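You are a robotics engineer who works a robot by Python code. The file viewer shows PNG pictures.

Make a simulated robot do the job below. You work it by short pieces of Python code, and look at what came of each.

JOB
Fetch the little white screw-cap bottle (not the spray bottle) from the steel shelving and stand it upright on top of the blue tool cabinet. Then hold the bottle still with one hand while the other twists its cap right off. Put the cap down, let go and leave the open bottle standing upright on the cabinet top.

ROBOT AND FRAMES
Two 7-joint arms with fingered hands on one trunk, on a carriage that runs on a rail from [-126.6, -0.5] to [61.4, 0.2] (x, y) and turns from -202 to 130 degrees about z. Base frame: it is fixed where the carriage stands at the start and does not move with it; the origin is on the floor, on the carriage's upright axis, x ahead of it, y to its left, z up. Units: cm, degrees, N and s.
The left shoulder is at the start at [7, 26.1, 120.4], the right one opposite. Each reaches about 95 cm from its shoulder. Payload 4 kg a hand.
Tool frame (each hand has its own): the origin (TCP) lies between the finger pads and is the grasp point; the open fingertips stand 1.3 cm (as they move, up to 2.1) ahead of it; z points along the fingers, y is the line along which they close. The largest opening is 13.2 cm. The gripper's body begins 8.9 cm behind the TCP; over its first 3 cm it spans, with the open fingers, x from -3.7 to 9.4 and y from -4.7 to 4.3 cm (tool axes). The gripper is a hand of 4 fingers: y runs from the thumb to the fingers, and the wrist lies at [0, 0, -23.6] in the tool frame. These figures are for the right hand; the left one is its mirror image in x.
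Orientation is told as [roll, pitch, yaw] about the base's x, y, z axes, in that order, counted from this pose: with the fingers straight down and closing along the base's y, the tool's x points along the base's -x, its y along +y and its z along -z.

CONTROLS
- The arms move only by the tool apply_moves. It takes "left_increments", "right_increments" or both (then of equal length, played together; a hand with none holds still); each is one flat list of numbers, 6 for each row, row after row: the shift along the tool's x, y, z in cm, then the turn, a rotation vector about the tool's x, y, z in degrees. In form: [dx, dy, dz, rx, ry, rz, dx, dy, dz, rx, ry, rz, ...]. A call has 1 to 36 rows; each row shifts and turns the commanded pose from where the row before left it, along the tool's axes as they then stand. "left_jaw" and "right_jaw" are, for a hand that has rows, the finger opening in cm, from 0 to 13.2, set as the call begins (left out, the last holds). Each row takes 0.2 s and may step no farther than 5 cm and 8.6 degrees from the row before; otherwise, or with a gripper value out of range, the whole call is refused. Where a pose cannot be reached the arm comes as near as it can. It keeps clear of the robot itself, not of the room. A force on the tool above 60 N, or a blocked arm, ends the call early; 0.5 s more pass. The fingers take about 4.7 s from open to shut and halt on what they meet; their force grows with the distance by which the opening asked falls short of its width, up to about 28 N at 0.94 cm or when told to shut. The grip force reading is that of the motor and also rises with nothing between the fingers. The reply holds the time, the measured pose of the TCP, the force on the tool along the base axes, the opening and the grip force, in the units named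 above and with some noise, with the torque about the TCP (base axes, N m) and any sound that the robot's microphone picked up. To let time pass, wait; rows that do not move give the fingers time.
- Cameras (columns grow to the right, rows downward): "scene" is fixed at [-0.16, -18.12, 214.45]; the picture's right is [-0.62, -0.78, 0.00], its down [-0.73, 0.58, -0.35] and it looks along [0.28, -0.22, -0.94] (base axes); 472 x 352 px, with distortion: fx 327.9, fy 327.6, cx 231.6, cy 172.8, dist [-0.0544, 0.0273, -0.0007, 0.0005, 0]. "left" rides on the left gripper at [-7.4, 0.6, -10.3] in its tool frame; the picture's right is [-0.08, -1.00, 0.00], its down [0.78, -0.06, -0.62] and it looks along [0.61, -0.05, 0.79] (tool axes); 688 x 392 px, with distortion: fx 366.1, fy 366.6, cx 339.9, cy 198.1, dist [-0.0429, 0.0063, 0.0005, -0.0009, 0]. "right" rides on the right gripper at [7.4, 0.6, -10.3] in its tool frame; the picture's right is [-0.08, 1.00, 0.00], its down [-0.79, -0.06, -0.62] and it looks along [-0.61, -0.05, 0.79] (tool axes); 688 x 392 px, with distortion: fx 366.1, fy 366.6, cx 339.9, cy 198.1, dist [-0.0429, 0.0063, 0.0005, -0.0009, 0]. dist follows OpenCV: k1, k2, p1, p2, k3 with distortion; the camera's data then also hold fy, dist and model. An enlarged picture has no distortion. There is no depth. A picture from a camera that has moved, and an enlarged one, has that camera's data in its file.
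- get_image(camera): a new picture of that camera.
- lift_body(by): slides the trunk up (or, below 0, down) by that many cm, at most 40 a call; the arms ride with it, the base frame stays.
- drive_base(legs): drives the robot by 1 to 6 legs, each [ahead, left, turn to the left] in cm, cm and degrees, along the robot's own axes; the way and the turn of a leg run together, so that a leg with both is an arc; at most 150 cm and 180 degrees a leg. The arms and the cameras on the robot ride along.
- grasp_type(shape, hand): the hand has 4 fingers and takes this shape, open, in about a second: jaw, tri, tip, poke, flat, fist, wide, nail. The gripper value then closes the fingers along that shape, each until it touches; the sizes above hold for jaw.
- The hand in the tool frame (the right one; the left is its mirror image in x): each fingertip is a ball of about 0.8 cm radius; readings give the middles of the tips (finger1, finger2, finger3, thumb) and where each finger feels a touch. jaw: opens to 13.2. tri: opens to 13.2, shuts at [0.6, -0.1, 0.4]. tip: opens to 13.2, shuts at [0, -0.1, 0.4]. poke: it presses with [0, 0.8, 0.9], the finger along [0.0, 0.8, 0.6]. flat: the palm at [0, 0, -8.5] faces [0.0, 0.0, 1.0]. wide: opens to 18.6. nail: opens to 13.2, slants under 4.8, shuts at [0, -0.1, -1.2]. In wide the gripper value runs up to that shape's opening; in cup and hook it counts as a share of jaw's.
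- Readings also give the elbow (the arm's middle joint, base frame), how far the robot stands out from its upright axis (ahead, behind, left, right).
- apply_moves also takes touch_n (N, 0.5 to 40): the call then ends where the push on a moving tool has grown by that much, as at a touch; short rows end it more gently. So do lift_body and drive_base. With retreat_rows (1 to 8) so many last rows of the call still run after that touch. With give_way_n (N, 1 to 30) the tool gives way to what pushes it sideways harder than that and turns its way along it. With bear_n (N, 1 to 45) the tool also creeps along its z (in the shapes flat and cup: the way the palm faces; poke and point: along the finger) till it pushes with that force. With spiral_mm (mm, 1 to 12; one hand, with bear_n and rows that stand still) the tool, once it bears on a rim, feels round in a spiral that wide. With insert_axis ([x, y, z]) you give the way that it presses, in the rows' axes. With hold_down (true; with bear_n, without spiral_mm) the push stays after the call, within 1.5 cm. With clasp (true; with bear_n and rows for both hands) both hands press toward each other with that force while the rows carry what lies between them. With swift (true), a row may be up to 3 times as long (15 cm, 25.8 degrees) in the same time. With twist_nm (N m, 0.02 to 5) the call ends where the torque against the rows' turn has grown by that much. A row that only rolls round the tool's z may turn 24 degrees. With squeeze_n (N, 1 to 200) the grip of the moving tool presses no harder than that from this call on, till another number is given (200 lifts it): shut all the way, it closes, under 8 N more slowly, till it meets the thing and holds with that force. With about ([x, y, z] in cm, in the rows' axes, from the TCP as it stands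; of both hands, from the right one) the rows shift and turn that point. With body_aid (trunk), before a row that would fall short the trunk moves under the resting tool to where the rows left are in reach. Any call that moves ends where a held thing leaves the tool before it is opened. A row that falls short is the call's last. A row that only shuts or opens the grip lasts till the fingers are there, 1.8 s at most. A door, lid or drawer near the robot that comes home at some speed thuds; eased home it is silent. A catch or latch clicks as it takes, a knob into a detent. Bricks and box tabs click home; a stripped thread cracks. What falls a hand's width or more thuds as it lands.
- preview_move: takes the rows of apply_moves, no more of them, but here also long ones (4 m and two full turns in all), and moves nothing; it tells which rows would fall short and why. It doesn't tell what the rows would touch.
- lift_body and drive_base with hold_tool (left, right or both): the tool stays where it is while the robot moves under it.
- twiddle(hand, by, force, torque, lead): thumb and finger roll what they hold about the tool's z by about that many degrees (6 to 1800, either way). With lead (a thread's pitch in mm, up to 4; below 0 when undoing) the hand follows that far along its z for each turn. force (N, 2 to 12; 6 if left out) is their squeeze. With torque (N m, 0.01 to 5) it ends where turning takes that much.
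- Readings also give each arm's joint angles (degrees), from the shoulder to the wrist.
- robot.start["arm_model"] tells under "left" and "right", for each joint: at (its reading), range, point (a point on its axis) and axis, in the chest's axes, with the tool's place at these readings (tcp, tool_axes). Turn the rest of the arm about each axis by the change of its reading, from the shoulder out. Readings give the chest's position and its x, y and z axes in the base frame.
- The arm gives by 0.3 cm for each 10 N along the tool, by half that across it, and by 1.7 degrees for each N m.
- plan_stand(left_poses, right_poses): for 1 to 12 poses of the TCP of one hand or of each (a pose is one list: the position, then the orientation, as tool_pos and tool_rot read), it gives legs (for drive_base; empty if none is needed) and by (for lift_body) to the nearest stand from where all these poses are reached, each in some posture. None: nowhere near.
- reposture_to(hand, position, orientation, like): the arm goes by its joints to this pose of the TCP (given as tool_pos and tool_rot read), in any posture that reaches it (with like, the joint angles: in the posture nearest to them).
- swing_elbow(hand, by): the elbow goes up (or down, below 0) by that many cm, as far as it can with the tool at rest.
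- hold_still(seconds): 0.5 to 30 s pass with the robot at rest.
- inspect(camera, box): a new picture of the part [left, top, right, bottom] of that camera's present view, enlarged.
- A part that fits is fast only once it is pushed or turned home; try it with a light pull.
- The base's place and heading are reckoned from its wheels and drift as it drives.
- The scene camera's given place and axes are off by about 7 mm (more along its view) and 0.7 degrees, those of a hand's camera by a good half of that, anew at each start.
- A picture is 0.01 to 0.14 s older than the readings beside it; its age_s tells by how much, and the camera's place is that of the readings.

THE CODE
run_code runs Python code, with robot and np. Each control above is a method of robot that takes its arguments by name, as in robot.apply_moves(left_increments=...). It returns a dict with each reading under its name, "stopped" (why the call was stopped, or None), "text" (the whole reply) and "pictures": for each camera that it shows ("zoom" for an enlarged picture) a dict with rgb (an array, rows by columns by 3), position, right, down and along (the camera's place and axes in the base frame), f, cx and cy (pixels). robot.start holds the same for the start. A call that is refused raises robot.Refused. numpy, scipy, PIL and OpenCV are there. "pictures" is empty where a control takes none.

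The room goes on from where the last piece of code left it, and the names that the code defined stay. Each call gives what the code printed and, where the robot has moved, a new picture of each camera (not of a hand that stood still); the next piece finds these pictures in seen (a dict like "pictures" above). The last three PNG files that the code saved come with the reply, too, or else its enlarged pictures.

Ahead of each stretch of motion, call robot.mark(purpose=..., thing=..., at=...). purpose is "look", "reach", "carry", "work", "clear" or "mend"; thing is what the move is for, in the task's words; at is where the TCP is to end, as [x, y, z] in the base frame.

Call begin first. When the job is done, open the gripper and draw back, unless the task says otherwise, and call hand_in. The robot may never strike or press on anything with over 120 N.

Request:
begin()

```text
The code runs in /workdir/runs/start0.
t: 0.0
left_tool_pos: [48.33, -1.28, 127.03]
left_tool_rot: [0.0, 0.0, 0.0]
left_ft_force: [-1.4, 0.6, -0.7]
left_ft_torque: [0.0, 0.01, -0.01]
left_gripper_width: 13.19
left_gripper_force: 0.0
left_shape: jaw
left_fingertips: [[-2.33, 7.4, 0.48], [0.05, 7.4, 0.54], [2.32, 7.37, 0.5], [-0.02, -7.62, 0.44]]
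left_joint angles: [116.1, 7.7, -78.8, 69.0, -69.6, 111.9, -22.1]
left_elbow: [40.45, 27.87, 137.58]
right_tool_pos: [42.89, -51.5, 126.32]
right_tool_rot: [0.1, 0.0, 0.0]
right_ft_force: [0.8, -0.3, -0.3]
right_ft_torque: [-0.03, -0.02, 0.0]
right_gripper_width: 13.19
right_gripper_force: 0.1
right_shape: jaw
right_fingertips: [[2.31, 7.37, 0.57], [-0.06, 7.45, 0.42], [-2.34, 7.4, 0.49], [0.02, -7.53, 0.39]]
right_joint angles: [1.2, 136.3, -5.1, 85.7, -43.6, 90.8, 83.4]
right_elbow: [9.62, -51.93, 147.14]
trunk travel left (down, up): [-68.2, 25.8]
robot x, y, heading: [-0.13, -0.05, -0.1]
stands out: [82.5, 147.6, 35.6, 62.3]
chest position: [-0.06, -0.12, 120.41]
chest axes: [[1.0, 0.0, 0.0], [0.0, 1.0, 0.0], [0.0, 0.0, 1.0]]
at 0 s; pictures: scene, right, left
```

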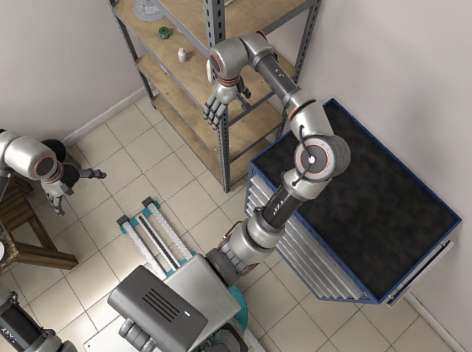

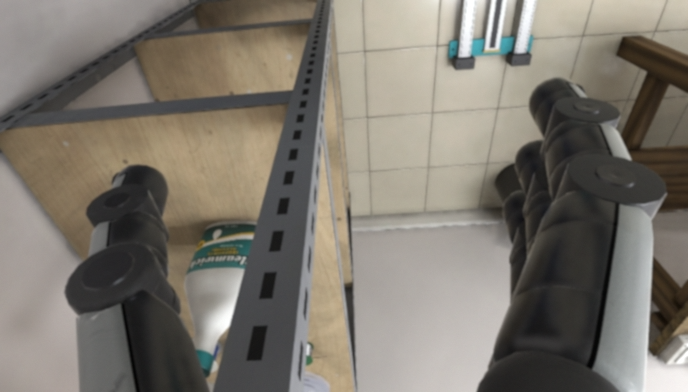

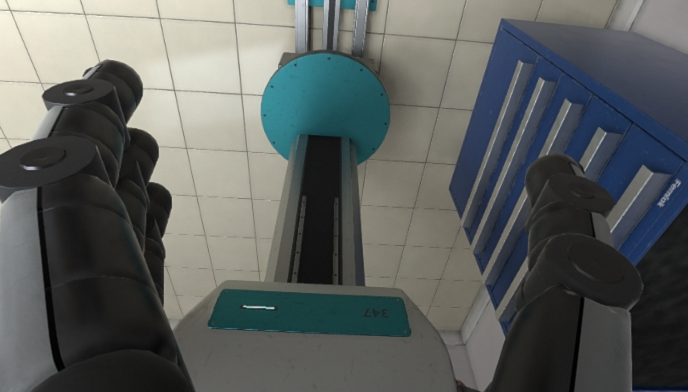

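```python
import json
print({k:(v if k not in('pictures','text') else None) for k,v in robot.start.items()})
for k,p in robot.start['pictures'].items():
    print(k,{a:b for a,b in p.items() if a!='rgb'})
z1=robot.inspect(camera='scene',box=[120,0,280,120])
z2=robot.inspect(camera='scene',box=[150,20,210,80])
z3=robot.inspect(camera='scene',box=[0,0,472,352])
print({a:b for a,b in z2['pictures']['zoom'].items() if a!='rgb'})
```

```text
{'stopped': None, 'text': None, 't': 0.0, 'left_tool_pos': [48.33, -1.28, 127.03], 'left_tool_rot': [0.0, 0.0, 0.0], 'left_ft_force': [-1.4, 0.6, -0.7], 'left_ft_torque': [0.0, 0.01, -0.01], 'left_gripper_width': 13.19, 'left_gripper_force': 0.0, 'left_shape': 'jaw', 'left_fingertips': [[-2.33, 7.4, 0.48], [0.05, 7.4, 0.54], [2.32, 7.37, 0.5], [-0.02, -7.62, 0.44]], 'left_joint angles': [116.1, 7.7, -78.8, 69.0, -69.6, 111.9, -22.1], 'left_elbow': [40.45, 27.87, 137.58], 'right_tool_pos': [42.89, -51.5, 126.32], 'right_tool_rot': [0.1, 0.0, 0.0], 'right_ft_force': [0.8, -0.3, -0.3], 'right_ft_torque': [-0.03, -0.02, 0.0], 'right_gripper_width': 13.19, 'right_gripper_force': 0.1, 'right_shape': 'jaw', 'right_fingertips': [[2.31, 7.37, 0.57], [-0.06, 7.45, 0.42], [-2.34, 7.4, 0.49], [0.02, -7.53, 0.39]], 'right_joint angles': [1.2, 136.3, -5.1, 85.7, -43.6, 90.8, 83.4], 'right_elbow': [9.62, -51.93, 147.14], 'trunk travel left (down, up)': [-68.2, 25.8], 'robot x, y, heading': [-0.13, -0.05, -0.1], 'stands out': [82.5, 147.6, 35.6, 62.3], 'chest position': [-0.06, -0.12, 120.41], 'chest axes': [[1.0, 0.0, 0.0], [0.0, 1.0, 0.0], [0.0, 0.0, 1.0]], 'pictures': None, 'arm_model': {'left': {'at': [116.07, 7.7, -78.84, 69.0, -69.59, 111.85, -22.13], 'range': [[-66.0, 170.0], [-23.0, 147.0], [-147.0, 147.0], [2.0, 144.0], [-164.0, 164.0], [-115.0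, 115.0], [-172.0, 172.0]], 'point': [[7.0, 18.79, 0.0], [7.0, 26.1, 0.0], [16.95, 27.6, 4.87], [40.27, 28.05, 16.95], [46.54, 20.44, 21.9], [48.4, -1.32, 30.26], [48.4, -1.32, 24.76]], 'axis': [[0.0, -1.0, 0.0], [-0.4394, 0.0, 0.8983], [-0.8902, -0.134, -0.4355], [0.4544, -0.1917, -0.8699], [-0.3499, 0.8597, -0.3722], [0.9263, 0.3769, -0.0001], [0.0001, 0.0, 1.0]], 'slides': [False, False, False, False, False, False, False], 'tcp': [48.4, -1.32, 6.63], 'tool_axes': [[-1.0, -0.0001, 0.0001], [-0.0001, 1.0, 0.0], [-0.0001, 0.0, -1.0]]}, 'right': {'at': [1.17, 136.34, -5.07, 85.75, -43.58, 90.76, 83.4], 'range': [[-66.0, 170.0], [-23.0, 147.0], [-147.0, 147.0], [2.0, 144.0], [-164.0, 164.0], [-115.0, 115.0], [-172.0, 172.0]], 'point': [[7.0, -18.8, 0.0], [7.0, -26.11, 0.0], [6.84, -33.82, 8.08], [9.57, -52.03, 26.82], [19.8, -55.39, 29.23], [42.86, -51.54, 29.52], [42.86, -51.54, 24.02]], 'axis': [[0.0, -1.0, 0.0], [-0.9998, 0.0, -0.0204], [-0.0148, -0.6905, 0.7232], [0.0743, 0.7205, 0.6894], [0.9933, -0.115, 0.0131], [0.115, 0.9934, 0.0002], [-0.0002, 0.0002, -1.0]], 'slides': [False, False, False, False, False, False, False], 'tcp': [42.85, -51.54, 5.89], 'tool_axes': [[-1.0, 0.0001, 0.0002], [0.0001, 1.0, 0.0002], [-0.0002, 0.0002, -1.0]]}}}
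scene {'position': array([-1.6000e-01, -1.8120e+01,  2.1445e+02]), 'right': array([-0.6242, -0.7813,  0.    ]), 'down': array([-0.7312,  0.5842, -0.3523]), 'along': array([ 0.2752, -0.2199, -0.9359]), 'f': 327.9, 'cx': 231.6, 'cy': 172.8, 'fy': 327.6, 'dist': array([-0.0544,  0.0273, -0.0007,  0.0005,  0.    ]), 'model': 'radial', 'age_s': 0.116}
right {'position': array([ 35.4 , -50.98, 136.7 ]), 'right': array([7.78e-02, 9.97e-01, 2.00e-04]), 'down': array([ 0.7851, -0.0614,  0.6164]), 'along': array([ 0.6145, -0.0479, -0.7875]), 'f': 366.1, 'cx': 339.9, 'cy': 198.1, 'fy': 366.6, 'dist': array([-0.0429,  0.0063,  0.0005, -0.0009,  0.    ]), 'model': 'radial', 'age_s': 0.133}
left {'position': array([ 55.86,  -0.62, 137.25]), 'right': array([ 7.610e-02, -9.971e-01, -8.000e-04]), 'down': array([-0.7857, -0.0604,  0.6157]), 'along': array([-0.614 , -0.0462, -0.788 ]), 'f': 366.1, 'cx': 339.9, 'cy': 198.1, 'fy': 366.6, 'dist': array([-0.0429,  0.0063,  0.0005, -0.0009,  0.    ]), 'model': 'radial', 'age_s': 0.134}
{'position': array([-1.6000e-01, -1.8120e+01,  2.1445e+02]), 'right': array([-0.6242, -0.7813,  0.    ]), 'down': array([-0.7312,  0.5842, -0.3523]), 'along': array([ 0.2752, -0.2199, -0.9359]), 'f': 1866.6, 'cx': 533.1, 'cy': 881.5, 'age_s': 0.116}
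at 0 s; pictures: 002_zoom.png, 003_zoom.png, 004_zoom.png
```

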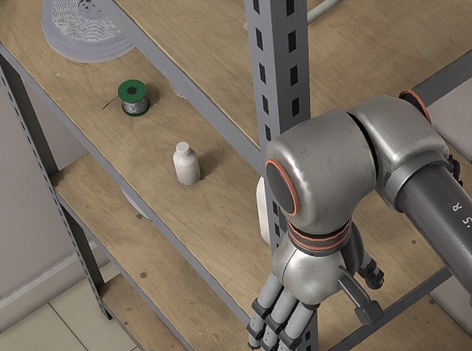

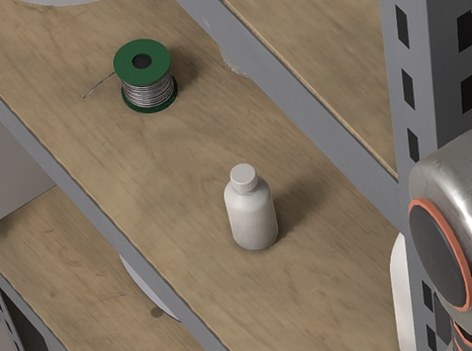

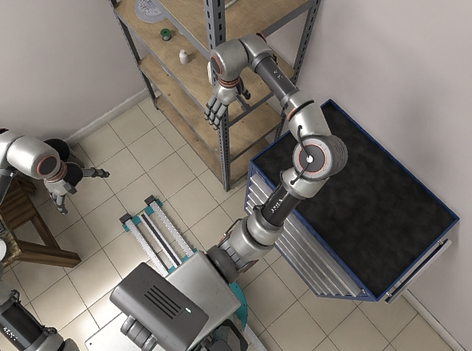

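```python
import cv2
from PIL import Image, ImageDraw
from scipy.spatial.transform import Rotation as Rot
np.set_printoptions(precision=2,suppress=True)
def ray(p,u,v):
    fx=p['f'];fy=p.get('fy',fx)
    if 'dist' in p and p['dist'] is not None:
        K=np.array([[fx,0,p['cx']],[0,fy,p['cy']],[0,0,1.]])
        x,y=cv2.undistortPoints(np.array([[[u,v]]],float),K,np.array(p['dist'],float))[0,0]
    else:
        x,y=(u-p['cx'])/fx,(v-p['cy'])/fy
    d=np.array(p['along'])+x*np.array(p['right'])+y*np.array(p['down'])
    return np.array(p['position'],float),d/np.linalg.norm(d)
def proj(p,P):
    P=np.atleast_2d(np.array(P,float))-np.array(p['position'])
    c=np.stack([P@np.array(p['right']),P@np.array(p['down']),P@np.array(p['along'])],1)
    fx=p['f'];fy=p.get('fy',fx)
    K=np.array([[fx,0,p['cx']],[0,fy,p['cy']],[0,0,1.]])
    d=np.array(p['dist'],float) if 'dist' in p else np.zeros(5)
    return cv2.projectPoints(c,np.zeros(3),np.zeros(3),K,d)[0][:,0]
def onplane(p,u,v,val,ax=2):
    o,d=ray(p,u,v); return o+d*(val-o[ax])/d[ax]
def tri(*rs):
    A=np.zeros((3,3));b=np.zeros(3)
    for o,d in rs:
        M=np.eye(3)-np.outer(d,d);A+=M;b+=M@o
    P=np.linalg.solve(A,b)
    return P,[float(np.linalg.norm(np.cross(P-o,d))) for o,d in rs]
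def save(p,name,s=2):
    im=Image.fromarray(p['rgb']);im=im.resize((im.width*s,im.height*s),Image.LANCZOS);im.save(name);return im
def zoom(cam,box,name=None,s=2):
    p=robot.inspect(camera=cam,box=box)['pictures']['zoom']
    if name: save(p,name,s)
    return p
S0=robot.start['pictures']
za=zoom('scene',[90,0,350,200],'a.png')
zb=zoom('scene',[220,80,472,320],'b.png')
zc=zoom('right',[0,0,688,392],'c.png')
for p in (za,zb,zc): print(p['rgb'].shape,p['f'],p['cx'],p['cy'])
```

```text
(351, 472, 3) 564.2 256.7 303.3
(351, 472, 3) 467.1 114.5 135.0
(389, 688, 3) 346.2 338.6 196.7
at 0 s; pictures: a.png, b.png, c.png
```

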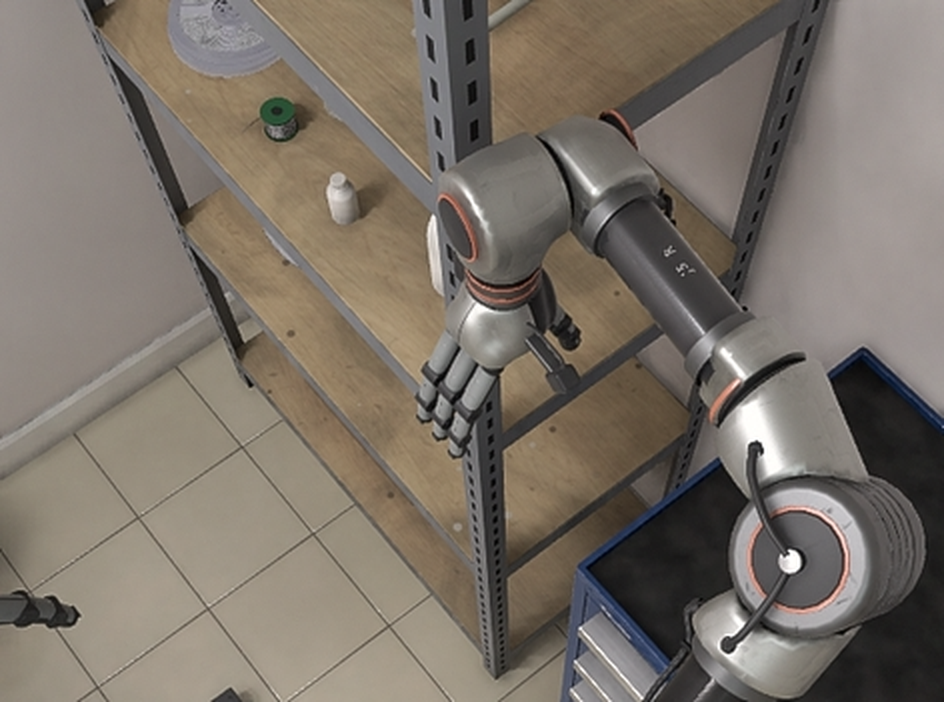

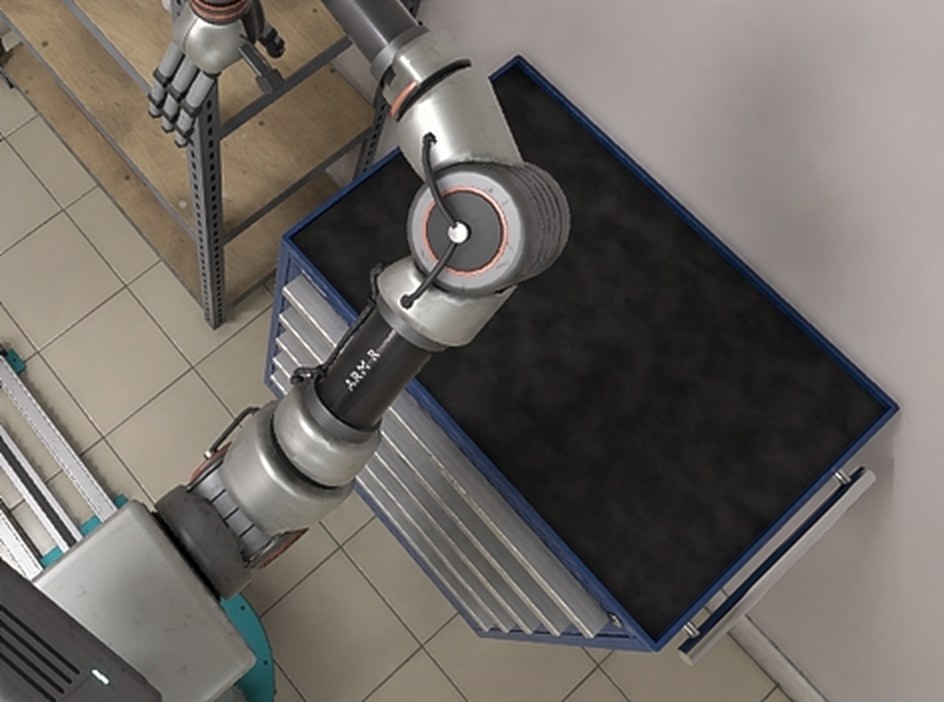

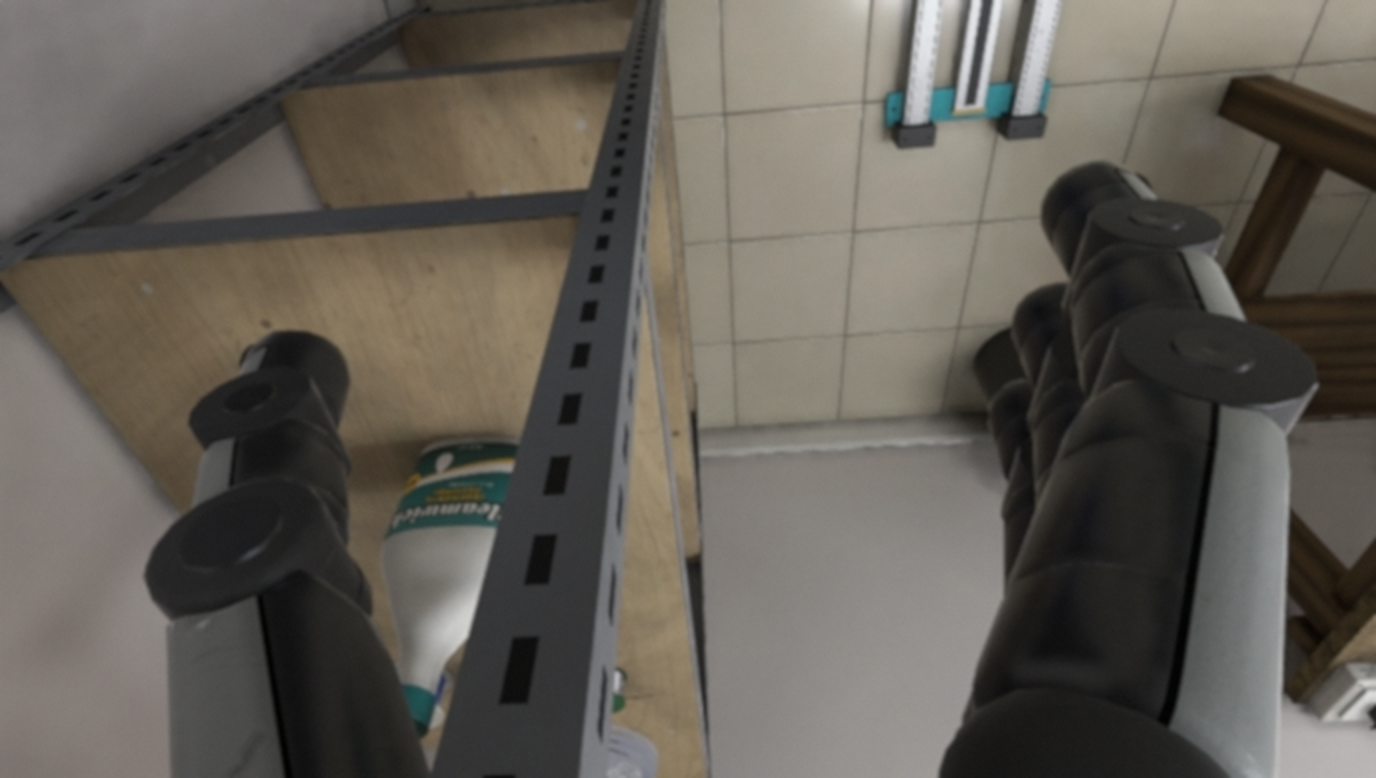

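```python
def P2(p,u,v,val,ax=2,s=2): return onplane(p,(u+.5)/s-.5,(v+.5)/s-.5,val,ax)
def R2(p,u,v,s=2): return ray(p,(u+.5)/s-.5,(v+.5)/s-.5)
f1=P2(za,497,679,0);f2=P2(za,250,388,0)
print('feet',f1,f2)
for nm,uv in dict(s1=(240,350),s2=(183,222),s3=(100,30),s3b=(420,385),s4=(252,0),s4b=(428,180),s2b=(470,560)).items():
    print(nm,P2(za,*uv,f1[1],1))
for nm,uv in dict(s2=(510,568),s2b=(685,425),s3=(505,432),s3b=(655,325),s4=(625,105),s4b=(795,0)).items():
    print(nm,'x',P2(za,*uv,f1[0],0))
# right cam
for nm,uv in dict(s3back=(5,272),s3front=(580,215),s2back=(285,95),s2f=(620,58)).items():
    print(nm,'x',P2(zc,*uv,f1[0],0))
zl=zoom('left',[400,0,688,392],'l.png',3)
print(zl['rgb'].shape)
zr=zoom('right',[150,200,380,392],'r.png',2)
print(zr['rgb'].shape)
```

```text
feet [ 53.09 -56.38   0.  ] [139.06 -55.35   0.  ]
s1 [138.79 -56.38  14.06]
s2 [142.24 -56.38  50.34]
s3 [144.59 -56.38  89.88]
s3b [ 66.62 -56.38  91.6 ]
s4 [ 88.04 -56.38 133.53]
s4b [ 59.95 -56.38 133.97]
s2b [ 58.87 -56.38  49.67]
s2 x [ 53.09 -59.89  51.96]
s2b x [ 53.09 -95.28  57.67]
s3 x [ 53.09 -59.3   95.23]
s3b x [ 53.09 -83.1   95.63]
s4 x [ 53.09 -73.11 137.49]
s4b x [ 53.09 -93.76 137.  ]
s3back x [ 53.09 -95.38  97.14]
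s3front x [ 53.09 -58.6   94.9 ]
s2back x [ 53.09 -95.83  56.18]
s2f x [ 53.09 -58.86  52.09]
(389, 688, 3)
(389, 688, 3)
at 0 s; pictures: r.png
```

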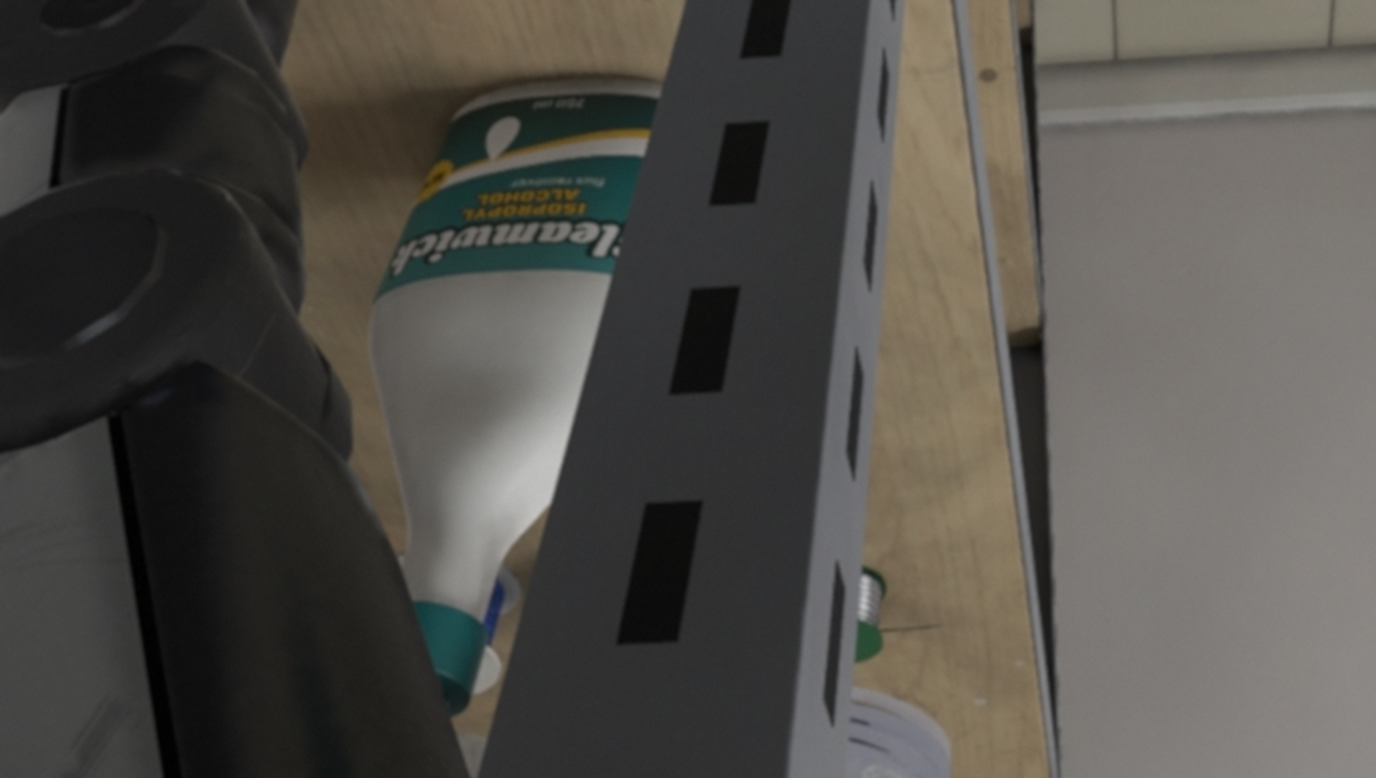

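```python
Z2=z2['pictures']['zoom']
print('wire tip',tri(ray(Z2,84,97),R2(zr,938,626)))
for h in (92,94,96,98):
    print(h,'spool base',onplane(Z2,149,90,h),'bottle base',onplane(Z2,256,231,h), 'front edge',onplane(Z2,0,99,h),onplane(Z2,232,350,h),'R edge',P2(zr,1048,778,h),P2(zr,950,0,h))
save(zl,'l.png',2)
zs=zoom('scene',[165,35,201,71],'s.png',2)
```

```text
wire tip (array([109.75, -59.72,  96.25]), [0.026874125363495063, 0.02687412536348398])
92 spool base [110.95 -65.89  92.  ] bottle base [ 93.61 -64.43  92.  ] front edge [117.91 -55.66  92.  ] [ 85.44 -56.25  92.  ] R edge [137.85 -55.18  92.  ] [ 70.5  -55.37  92.  ]
94 spool base [109.14 -65.11  94.  ] bottle base [ 92.08 -63.67  94.  ] front edge [115.98 -55.05  94.  ] [ 84.04 -55.63  94.  ] R edge [133.27 -54.99  94.  ] [ 68.93 -55.18  94.  ]
96 spool base [107.32 -64.33  96.  ] bottle base [ 90.55 -62.92  96.  ] front edge [114.05 -54.44  96.  ] [ 82.64 -55.01  96.  ] R edge [128.68 -54.81  96.  ] [ 67.36 -54.98  96.  ]
98 spool base [105.51 -63.55  98.  ] bottle base [ 89.02 -62.16  98.  ] front edge [112.12 -53.82  98.  ] [ 81.24 -54.38  98.  ] R edge [124.1  -54.62  98.  ] [ 65.79 -54.78  98.  ]
at 0 s; pictures: l.png, s.png
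```

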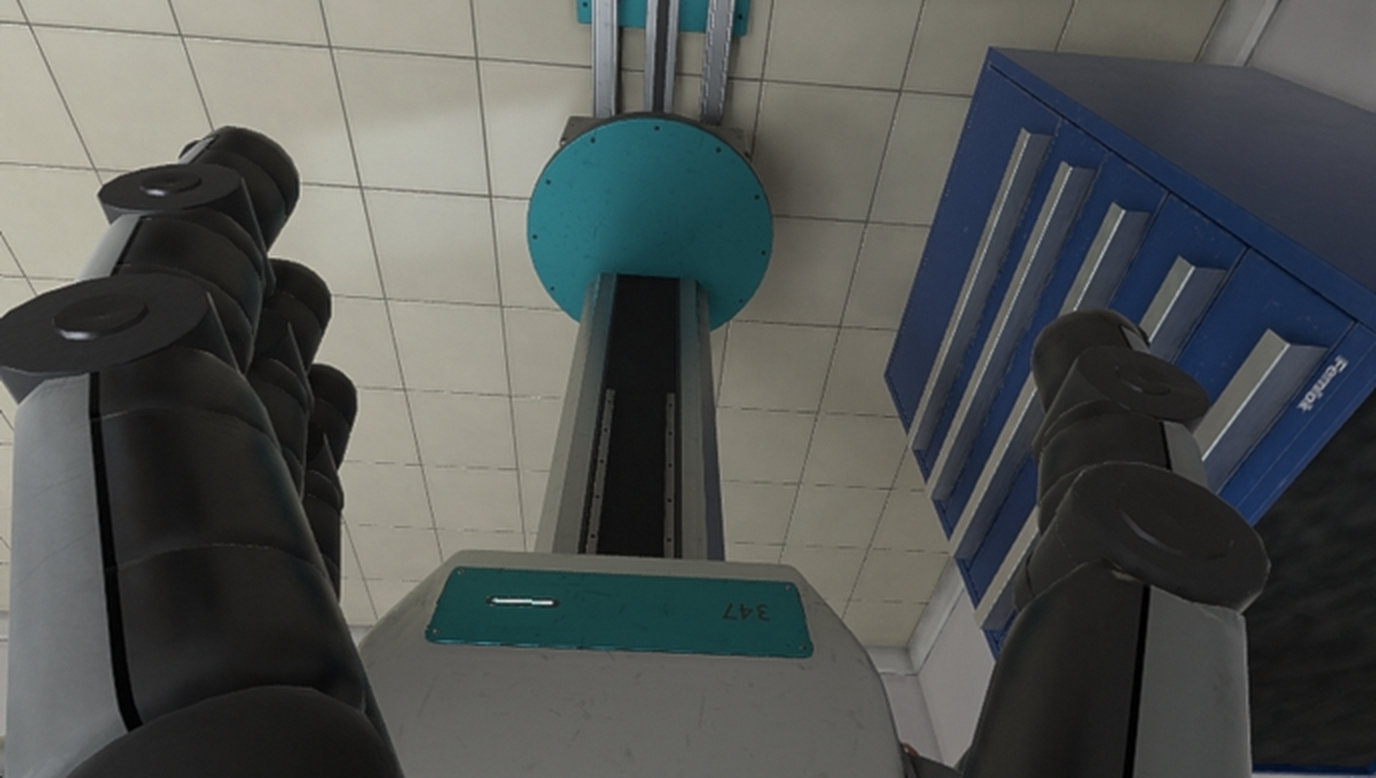

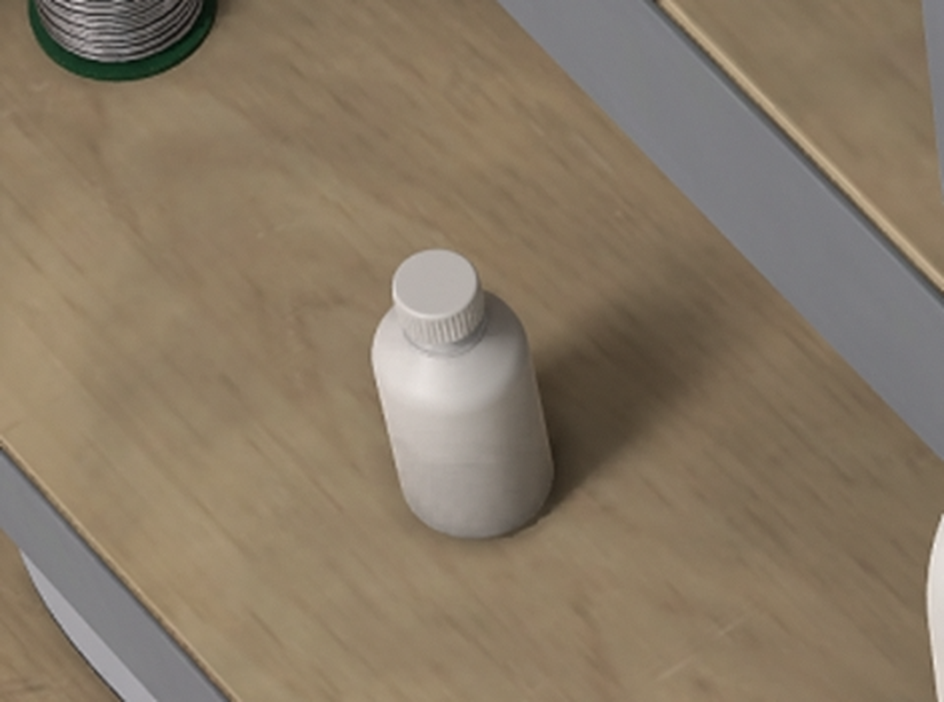

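```python
def vertical_hit(o,d,xy):
    t=np.dot(np.array(xy)-o[:2],d[:2])/np.dot(d[:2],d[:2]);return o+t*d
h=95.8
b=P2(zs,477,476,h);print('base',b)
top=vertical_hit(*R2(zs,436,283),b[:2]);print('top',top)
for nm,(a,c,z) in dict(body=((387,425),(541,405),h+4),cap=((393,287),(480,279),top[2])).items():
    print(nm,np.linalg.norm(P2(zs,*a,z)-P2(zs,*c,z)))
print('cap bottom ctr',vertical_hit(*R2(zs,441,309),b[:2]))
print('shoulder',vertical_hit(*R2(zs,449,350),b[:2]))
# cabinet
print('cab bottom near corner',tri(R2(zb,265,382),R2(zl,989,48)))
print('cab bottom far corner',tri(R2(zb,479,637),R2(zl,885,374)))
print('top handle end',tri(R2(zb,284,291),R2(zl,1272,331)))
print('logo',tri(R2(zb,307,281),R2(zl,1323,383)))
for hh in (80,85,90,95):
    print(hh,[P2(zb,*uv,hh) for uv in [(283,237),(520,56),(900,406),(657,650)]], P2(zl,1376,385,hh),P2(zl,1255,525,hh))
```

```text
base [ 90.73 -62.95  95.8 ]
top [ 90.75 -62.93 102.19]
body 3.5105321765858606
cap 1.9520454704798729
cap bottom ctr [ 90.75 -62.92 101.36]
shoulder [ 90.75 -62.91 100.04]
cab bottom near corner (array([ 34.12, -55.58,   8.55]), [0.48681286514728295, 0.48681286514728594])
cab bottom far corner (array([-34.5 , -55.76,   8.92]), [0.5502472786388389, 0.5502472786388503])
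top handle end (array([ 29.11, -51.34,  89.7 ]), [0.24228320876911574, 0.2422832087690985])
logo (array([ 27.24, -53.59,  94.05]), [0.22035592992488864, 0.22035592992488842])
80 [array([ 38.53, -59.71,  80.  ]), array([  38.99, -112.  ,   80.  ]), array([ -38.15, -112.92,   80.  ]), array([-38.47, -60.5 ,  80.  ])] [ 17.98 -76.14  80.  ] [ -3.71 -76.35  80.  ]
85 [array([ 37.09, -58.16,  85.  ]), array([  37.54, -108.51,   85.  ]), array([ -36.73, -109.39,   85.  ]), array([-37.05, -58.92,  85.  ])] [ 21.29 -69.55  85.  ] [  1.49 -69.73  85.  ]
90 [array([ 35.65, -56.62,  90.  ]), array([  36.08, -105.01,   90.  ]), array([ -35.32, -105.87,   90.  ]), array([-35.62, -57.35,  90.  ])] [ 24.6  -62.95  90.  ] [  6.7  -63.12  90.  ]
95 [array([ 34.21, -55.07,  95.  ]), array([  34.63, -101.52,   95.  ]), array([ -33.91, -102.34,   95.  ]), array([-34.2 , -55.77,  95.  ])] [ 27.91 -56.36  95.  ] [ 11.9 -56.5  95. ]
at 0 s; pictures: none, as the robot has not moved
```

```python
from scipy.optimize import least_squares
AM=robot.start['arm_model']
R0=np.diag([-1.,1,-1])
def Rtool(rpy): return Rot.from_euler('xyz',rpy,degrees=True).as_matrix()@R0
def rpy_of(R): return Rot.from_matrix(R@R0.T).as_euler('xyz',degrees=True)
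def fk(hand,q):
    m=AM[hand];R=np.eye(3);t=np.zeros(3);pts=[]
    for i in range(7):
        p=np.array(m['point'][i]);a=np.array(m['axis'][i]);a=a/np.linalg.norm(a)
        pts.append(R@p+t)
        Ri=Rot.from_rotvec(a*np.radians(q[i]-m['at'][i])).as_matrix()
        t=R@(p-Ri@p)+t;R=R@Ri
    return R@np.array(m['tcp'])+t,R@np.array(m['tool_axes']).T,np.array(pts)
def chestT(x,hd,z=120.41): return np.array([x,0,z]),Rot.from_euler('z',hd,degrees=True).as_matrix()
def ik(hand,P,R,ch,q0,w=0.02):
    c,Rc=ch;Pl=Rc.T@(np.array(P)-c);Rl=Rc.T@R
    lo,hi=np.array(AM[hand]['range']).T
    def f(q):
        p,r,_=fk(hand,q)
        return np.r_[p-Pl,30*Rot.from_matrix(r@Rl.T).as_rotvec(),w*(q-q0)]
    s=least_squares(f,np.clip(q0,lo+1.1,hi-1.1),bounds=(lo+1,hi-1))
    p,r,pts=fk(hand,s.x)
    return s.x,np.linalg.norm(s.fun[:6]),(Rc@pts.T).T+c
print('spray base',[P2(zr,*uv,95.8) for uv in [(455,110),(560,78),(660,85)]], 'scene', P2(za,436,296,95.8),P2(za,427,240,103))
qL=np.array(robot.start['left_joint angles']);qR=np.array(robot.start['right_joint angles'])
for bx,hd in [(50,-60),(45,-70),(55,-70),(40,-60)]:
    ch=chestT(bx,hd);print('stand',bx,hd)
    P0=ch[1]@np.array([48.4,-1.3,6.6])+ch[0];Rs=ch[1]@R0
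    P1=np.array([90.7,-47,105]);R1=Rtool([0,-75,-90])
    q=qL.copy();rv=Rot.from_matrix(R1@Rs.T).as_rotvec()
    for s in np.linspace(0,1,11):
        q,e,pts=ik('left',P0+(P1-P0)*s,Rot.from_rotvec(rv*s).as_matrix()@Rs,ch,q)
    print(' start',P0,'pre',q,round(e,2),'elbow',pts[3])
    q,e,pts=ik('left',[90.7,-63,99],R1,ch,q);print(' grasp',q,round(e,2),pts[3])
    print(' right hand',ch[1]@np.array([42.9,-51.5,6])+ch[0])
```

```text
spray base [array([ 71.37, -74.33,  95.8 ]), array([ 70.09, -69.92,  95.8 ]), array([ 70.73, -66.26,  95.8 ])] scene [ 73.38 -64.38  95.8 ] [ 75.99 -65.59 103.  ]
stand 50 -60
 start [ 73.07 -42.57 127.01] pre [  80.23   54.59  -84.51  127.58 -163.     45.3   -17.65] 0.04 elbow [112.75   0.63 116.61]
 grasp [  70.5    33.08  -77.48   93.76 -163.     33.28  -29.84] 0.13 [107.11 -11.16 110.07]
 right hand [ 26.85 -62.9  126.41]
stand 45 -70
 start [ 60.33 -45.93 127.01] pre [  80.35   75.39  -85.38  130.98 -162.41   37.45  -17.04] 0.06 elbow [109.26   2.87 118.58]
 grasp [  68.77   51.73  -75.97  100.15 -163.     30.25  -26.46] 0.13 [105.85 -10.85 111.9 ]
 right hand [ 11.28 -57.93 126.41]
stand 55 -70
 start [ 70.33 -45.93 127.01] pre [  64.68   62.04  -67.29  139.25 -163.     58.87  -20.79] 0.55 elbow [117.94  -4.35 112.94]
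 grasp [  46.42   38.    -47.95  106.5  -163.     45.29  -47.5 ] 0.49 [109.88 -12.75 100.7 ]
 right hand [ 21.28 -57.93 126.41]
stand 40 -60
 start [ 63.07 -42.57 127.01] pre [  76.75   63.34  -80.47  114.73 -148.73   25.75  -34.88] 0.04 elbow [103.28   6.42 116.45]
 grasp [  76.56   38.64  -84.93   82.51 -152.02   17.09  -35.56] 0.06 [ 99.27  -8.8  113.46]
 right hand [ 16.85 -62.9  126.41]
at 0 s; pictures: none, as the robot has not moved
```

```python
print(robot.plan_stand(left_poses=[[90.7,-46,105,0,-75,-90],[90.7,-63,99,0,-75,-90]]))
zt=zoom('scene',[0,110,140,290],'a.png')
zh=zoom('scene',[195,55,265,135],'b.png')
zk=zoom('scene',[242,145,282,180],'c.png')
```

```text
{'stopped': None, 'text': 'legs: [[37.11, 0.15, 0.0], [0.0, 0.0, -60.0]]\nby: 0.0', 'legs': [[37.11, 0.15, 0.0], [0.0, 0.0, -60.0]], 'by': 0.0, 'pictures': {}}
at 0 s; pictures: scene, a.png, b.png, c.png
```

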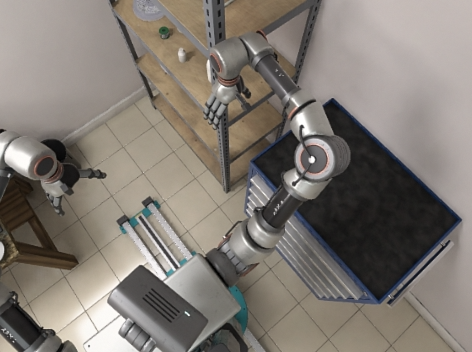

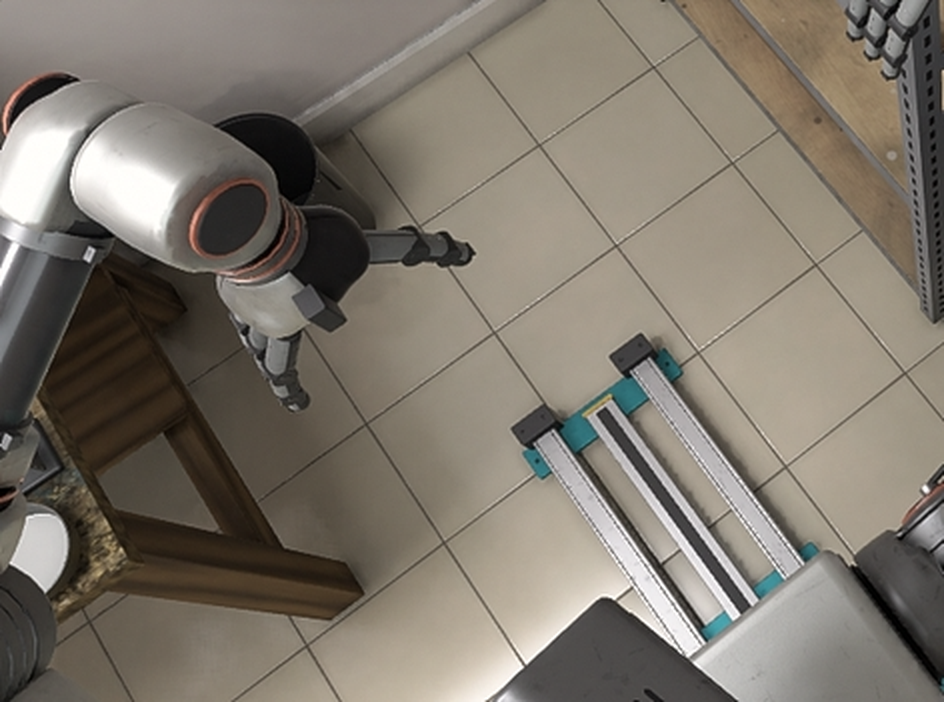

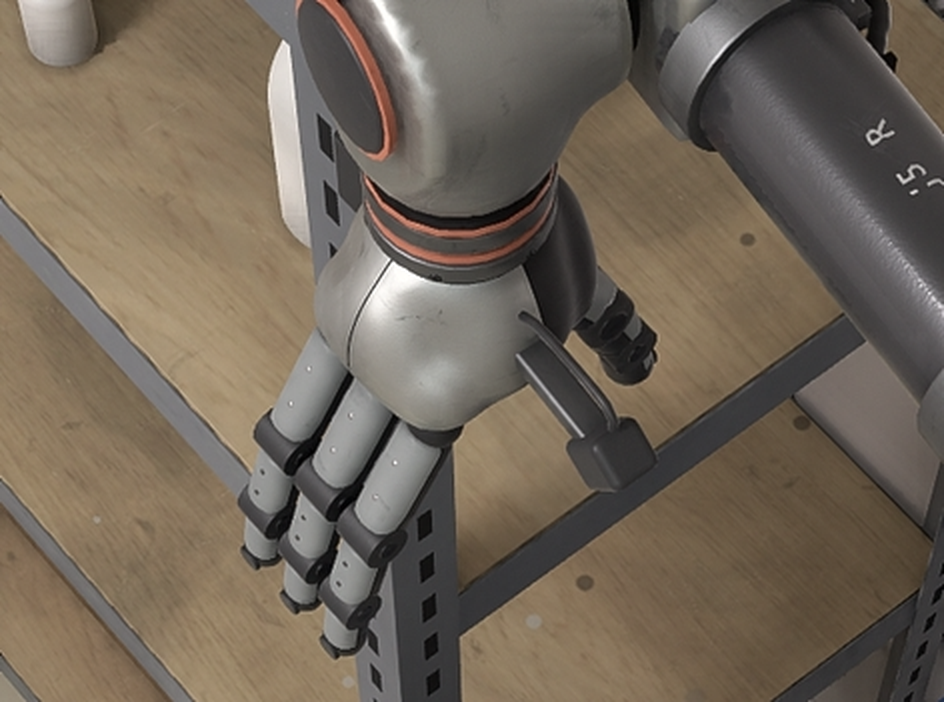

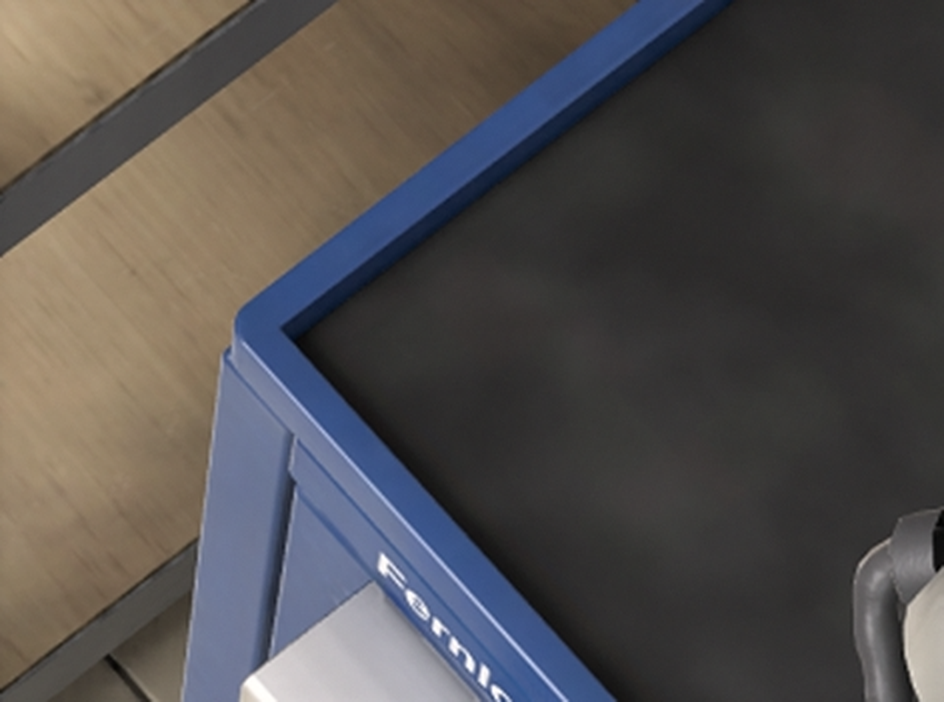

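```python
ft=P2(zt,332,618,0);print('bench foot',ft,P2(zt,363,592,0),'top',vertical_hit(*R2(zt,135,560),P2(zt,363,592,0)[:2]), P2(zt,186,310,0))
c=P2(zk,282,328,96);print('rim inner corner',c,'outer',P2(zk,236,318,96))
a=P2(zk,500,160,96);print(a,P2(zk,512,175,a[0],0))
def rows_for(P0,R0_,way,step=3.0,astep=6.0,ease=True,n=None):
    """way: list of (P,R); smooth piecewise path, returns flat increments"""
    Ps=[np.array(P0,float)]+[np.array(w[0],float) for w in way];Rs=[R0_]+[w[1] for w in way]
    L=[max(np.linalg.norm(Ps[i+1]-Ps[i])/step,np.degrees(Rot.from_matrix(Rs[i].T@Rs[i+1]).magnitude())/astep,1e-6) for i in range(len(way))]
    cum=np.r_[0,np.cumsum(L)]
    if n is None: n=max(1,int(np.ceil(cum[-1]*(1.25 if ease else 1))))
    n=min(n,36)
    w=np.ones(n)
    if ease and n>=4:
        k=max(1,n//5);r=(np.arange(k)+1)/(k+1);w[:k]=r;w[-k:]=r[::-1]
    ss=np.cumsum(w)/w.sum()*cum[-1]
    out=[];Pp,Rp=Ps[0],Rs[0]
    for s in ss:
        i=min(np.searchsorted(cum,s,side='left')-1,len(way)-1);i=max(i,0);u=min(1,(s-cum[i])/L[i])
        P=Ps[i]+(Ps[i+1]-Ps[i])*u;R=Rs[i]@Rot.from_rotvec(Rot.from_matrix(Rs[i].T@Rs[i+1]).as_rotvec()*u).as_matrix()
        out+=list(Rp.T@(P-Pp))+list(np.degrees(Rot.from_matrix(Rp.T@R).as_rotvec()));Pp,Rp=P,R
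    return [float(x) for x in out]
st=dict(robot.start)
def upd(r):
    st.update({k:v for k,v in r.items() if k not in('pictures',)});return r
def pose(h): return np.array(st[h+'_tool_pos'],float),Rtool(st[h+'_tool_rot'])
ch=chestT(37,-60)
Ppre=ch[1].T@(np.array([90.7,-45,106])-np.array([37,0,0]));Rpre=Rtool([0,-71,-30])
print(Ppre)
rows=rows_for(*pose('left'),[(Ppre,Rpre)],step=4,astep=7)
print(len(rows)//6,robot.preview_move(left_increments=rows)['text'])
```

```text
bench foot [75.47 52.98  0.  ] [75.95 46.93  0.  ] top [74.87 48.15 60.63] [139.41  47.6    0.  ]
rim inner corner [ 33.32 -55.34  96.  ] outer [ 34.04 -54.77  96.  ]
[ 33.39 -61.01  96.  ] [ 33.39 -61.5   94.59]
[ 65.82  24.01 106.  ]
14 every row is in reach
left fingertips at the last pose, as now bent (base frame): [[70.6, 29.8, 108.0], [70.0, 30.2, 105.8], [69.3, 30.5, 103.7], [62.4, 17.2, 105.9]]
at 0 s; pictures: scene
```

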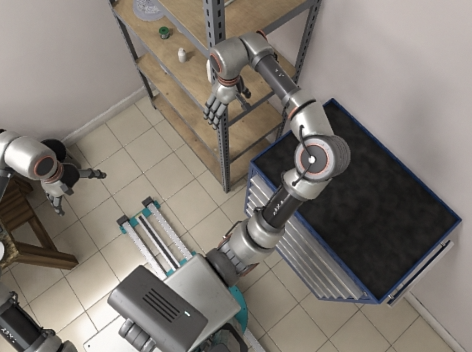

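```python
def show(r,hs=('left','right')):
    print('t',r.get('t'),'stopped',r.get('stopped'),'base',r.get('robot x, y, heading'),'chest',r.get('chest position'))
    for h in hs:
        print(h,*[f"{k}={r.get(h+'_'+k)}" for k in ('tool_pos','tool_rot','ft_force','ft_torque','gripper_width','gripper_force','fingertips','joint angles','elbow')])
    print({k:v for k,v in r.items() if ('touch' in k or 'sound' in k or 'feel' in k)})
robot.mark(purpose='reach',thing='little white screw-cap bottle',at=[90.7,-63,99])
r=upd(robot.grasp_type(shape='tip',hand='left'));show(r,['left'])
rows=rows_for(*pose('left'),[(Ppre,Rpre)],step=4,astep=7)
r=upd(robot.apply_moves(left_increments=rows,left_jaw=7.0));show(r)
```

```text
t 0.9 stopped None base [-0.13, -0.05, -0.1] chest [-0.06, -0.12, 120.41]
left tool_pos=[48.33, -1.28, 127.03] tool_rot=[0.0, 0.0, 0.0] ft_force=[0.3, 0.5, 0.0] ft_torque=[-0.02, -0.03, -0.01] gripper_width=13.19 gripper_force=0.1 fingertips=[[-2.29, 9.94, -0.98], [0.05, 7.4, 0.54], [2.29, 9.99, -1.02], [-0.01, -7.55, 0.3]] joint angles=[116.1, 7.7, -78.8, 69.0, -69.6, 111.9, -22.1] elbow=[40.25, 28.11, 137.15]
{}
t 4.2 stopped None base [-0.13, -0.05, -0.1] chest [-0.07, 0.03, 120.23]
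left tool_pos=[65.8, 24.06, 106.08] tool_rot=[0.6, -71.1, -30.8] ft_force=[0.7, 0.3, -0.7] ft_torque=[-0.02, 0.0, 0.01] gripper_width=6.89 gripper_force=0.1 fingertips=[[-2.33, 10.36, -1.18], [0.01, 4.33, 0.5], [2.27, 10.26, -1.12], [0.04, -4.48, 0.22]] joint angles=[82.5, 67.7, -85.4, 110.8, -128.2, 21.8, -53.2] elbow=[23.81, 59.36, 118.43]
right tool_pos=[42.89, -51.49, 126.32] tool_rot=[0.1, 0.0, 0.0] ft_force=[1.0, 0.5, 0.2] ft_torque=[0.01, 0.0, -0.01] gripper_width=13.19 gripper_force=0.1 fingertips=[[2.31, 7.37, 0.57], [-0.06, 7.45, 0.42], [-2.34, 7.4, 0.49], [0.02, -7.53, 0.39]] joint angles=[1.2, 136.4, -5.0, 85.6, -43.5, 90.9, 83.3] elbow=[9.62, -51.93, 147.14]
{}
at 4 s; pictures: scene, left
```

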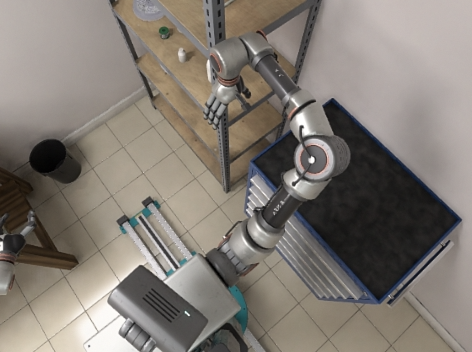

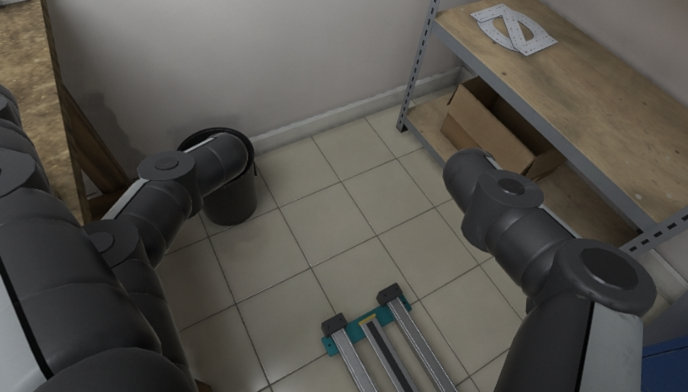

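```python
L0=seen['left'];print('far post foot',onplane(L0,402,131,0))
r=upd(robot.drive_base(legs=[[0,0,-60],[37*np.cos(np.radians(60.3)),37*np.sin(np.radians(60.3)),0]]));show(r)
L1=robot.get_image(camera='left')['pictures']['left'];save(L1,'a.png',2)
```

```text
far post foot [141.07 -56.53   0.  ]
t 9.8 stopped None base [36.57, 0.08, -59.6] chest [36.95, 0.1, 120.28]
left tool_pos=[91.06, -44.42, 106.23] tool_rot=[0.6, -71.1, -90.2] ft_force=[-0.4, 0.5, 0.2] ft_torque=[-0.02, -0.01, 0.0] gripper_width=6.89 gripper_force=0.0 fingertips=[[-2.33, 10.36, -1.18], [0.01, 4.33, 0.5], [2.27, 10.26, -1.12], [0.04, -4.48, 0.22]] joint angles=[82.4, 67.6, -85.3, 110.8, -128.3, 21.9, -53.0] elbow=[100.19, 9.72, 118.35]
right tool_pos=[14.15, -62.81, 126.44] tool_rot=[0.0, 0.1, -59.6] ft_force=[0.5, 0.3, 0.2] ft_torque=[0.0, -0.02, -0.02] gripper_width=13.19 gripper_force=0.1 fingertips=[[2.31, 7.37, 0.57], [-0.06, 7.45, 0.42], [-2.34, 7.4, 0.49], [0.02, -7.53, 0.39]] joint angles=[1.2, 136.4, -5.0, 85.6, -43.5, 90.9, 83.3] elbow=[-2.68, -34.12, 147.21]
{}
at 10 s; pictures: scene, right, left, a.png
```

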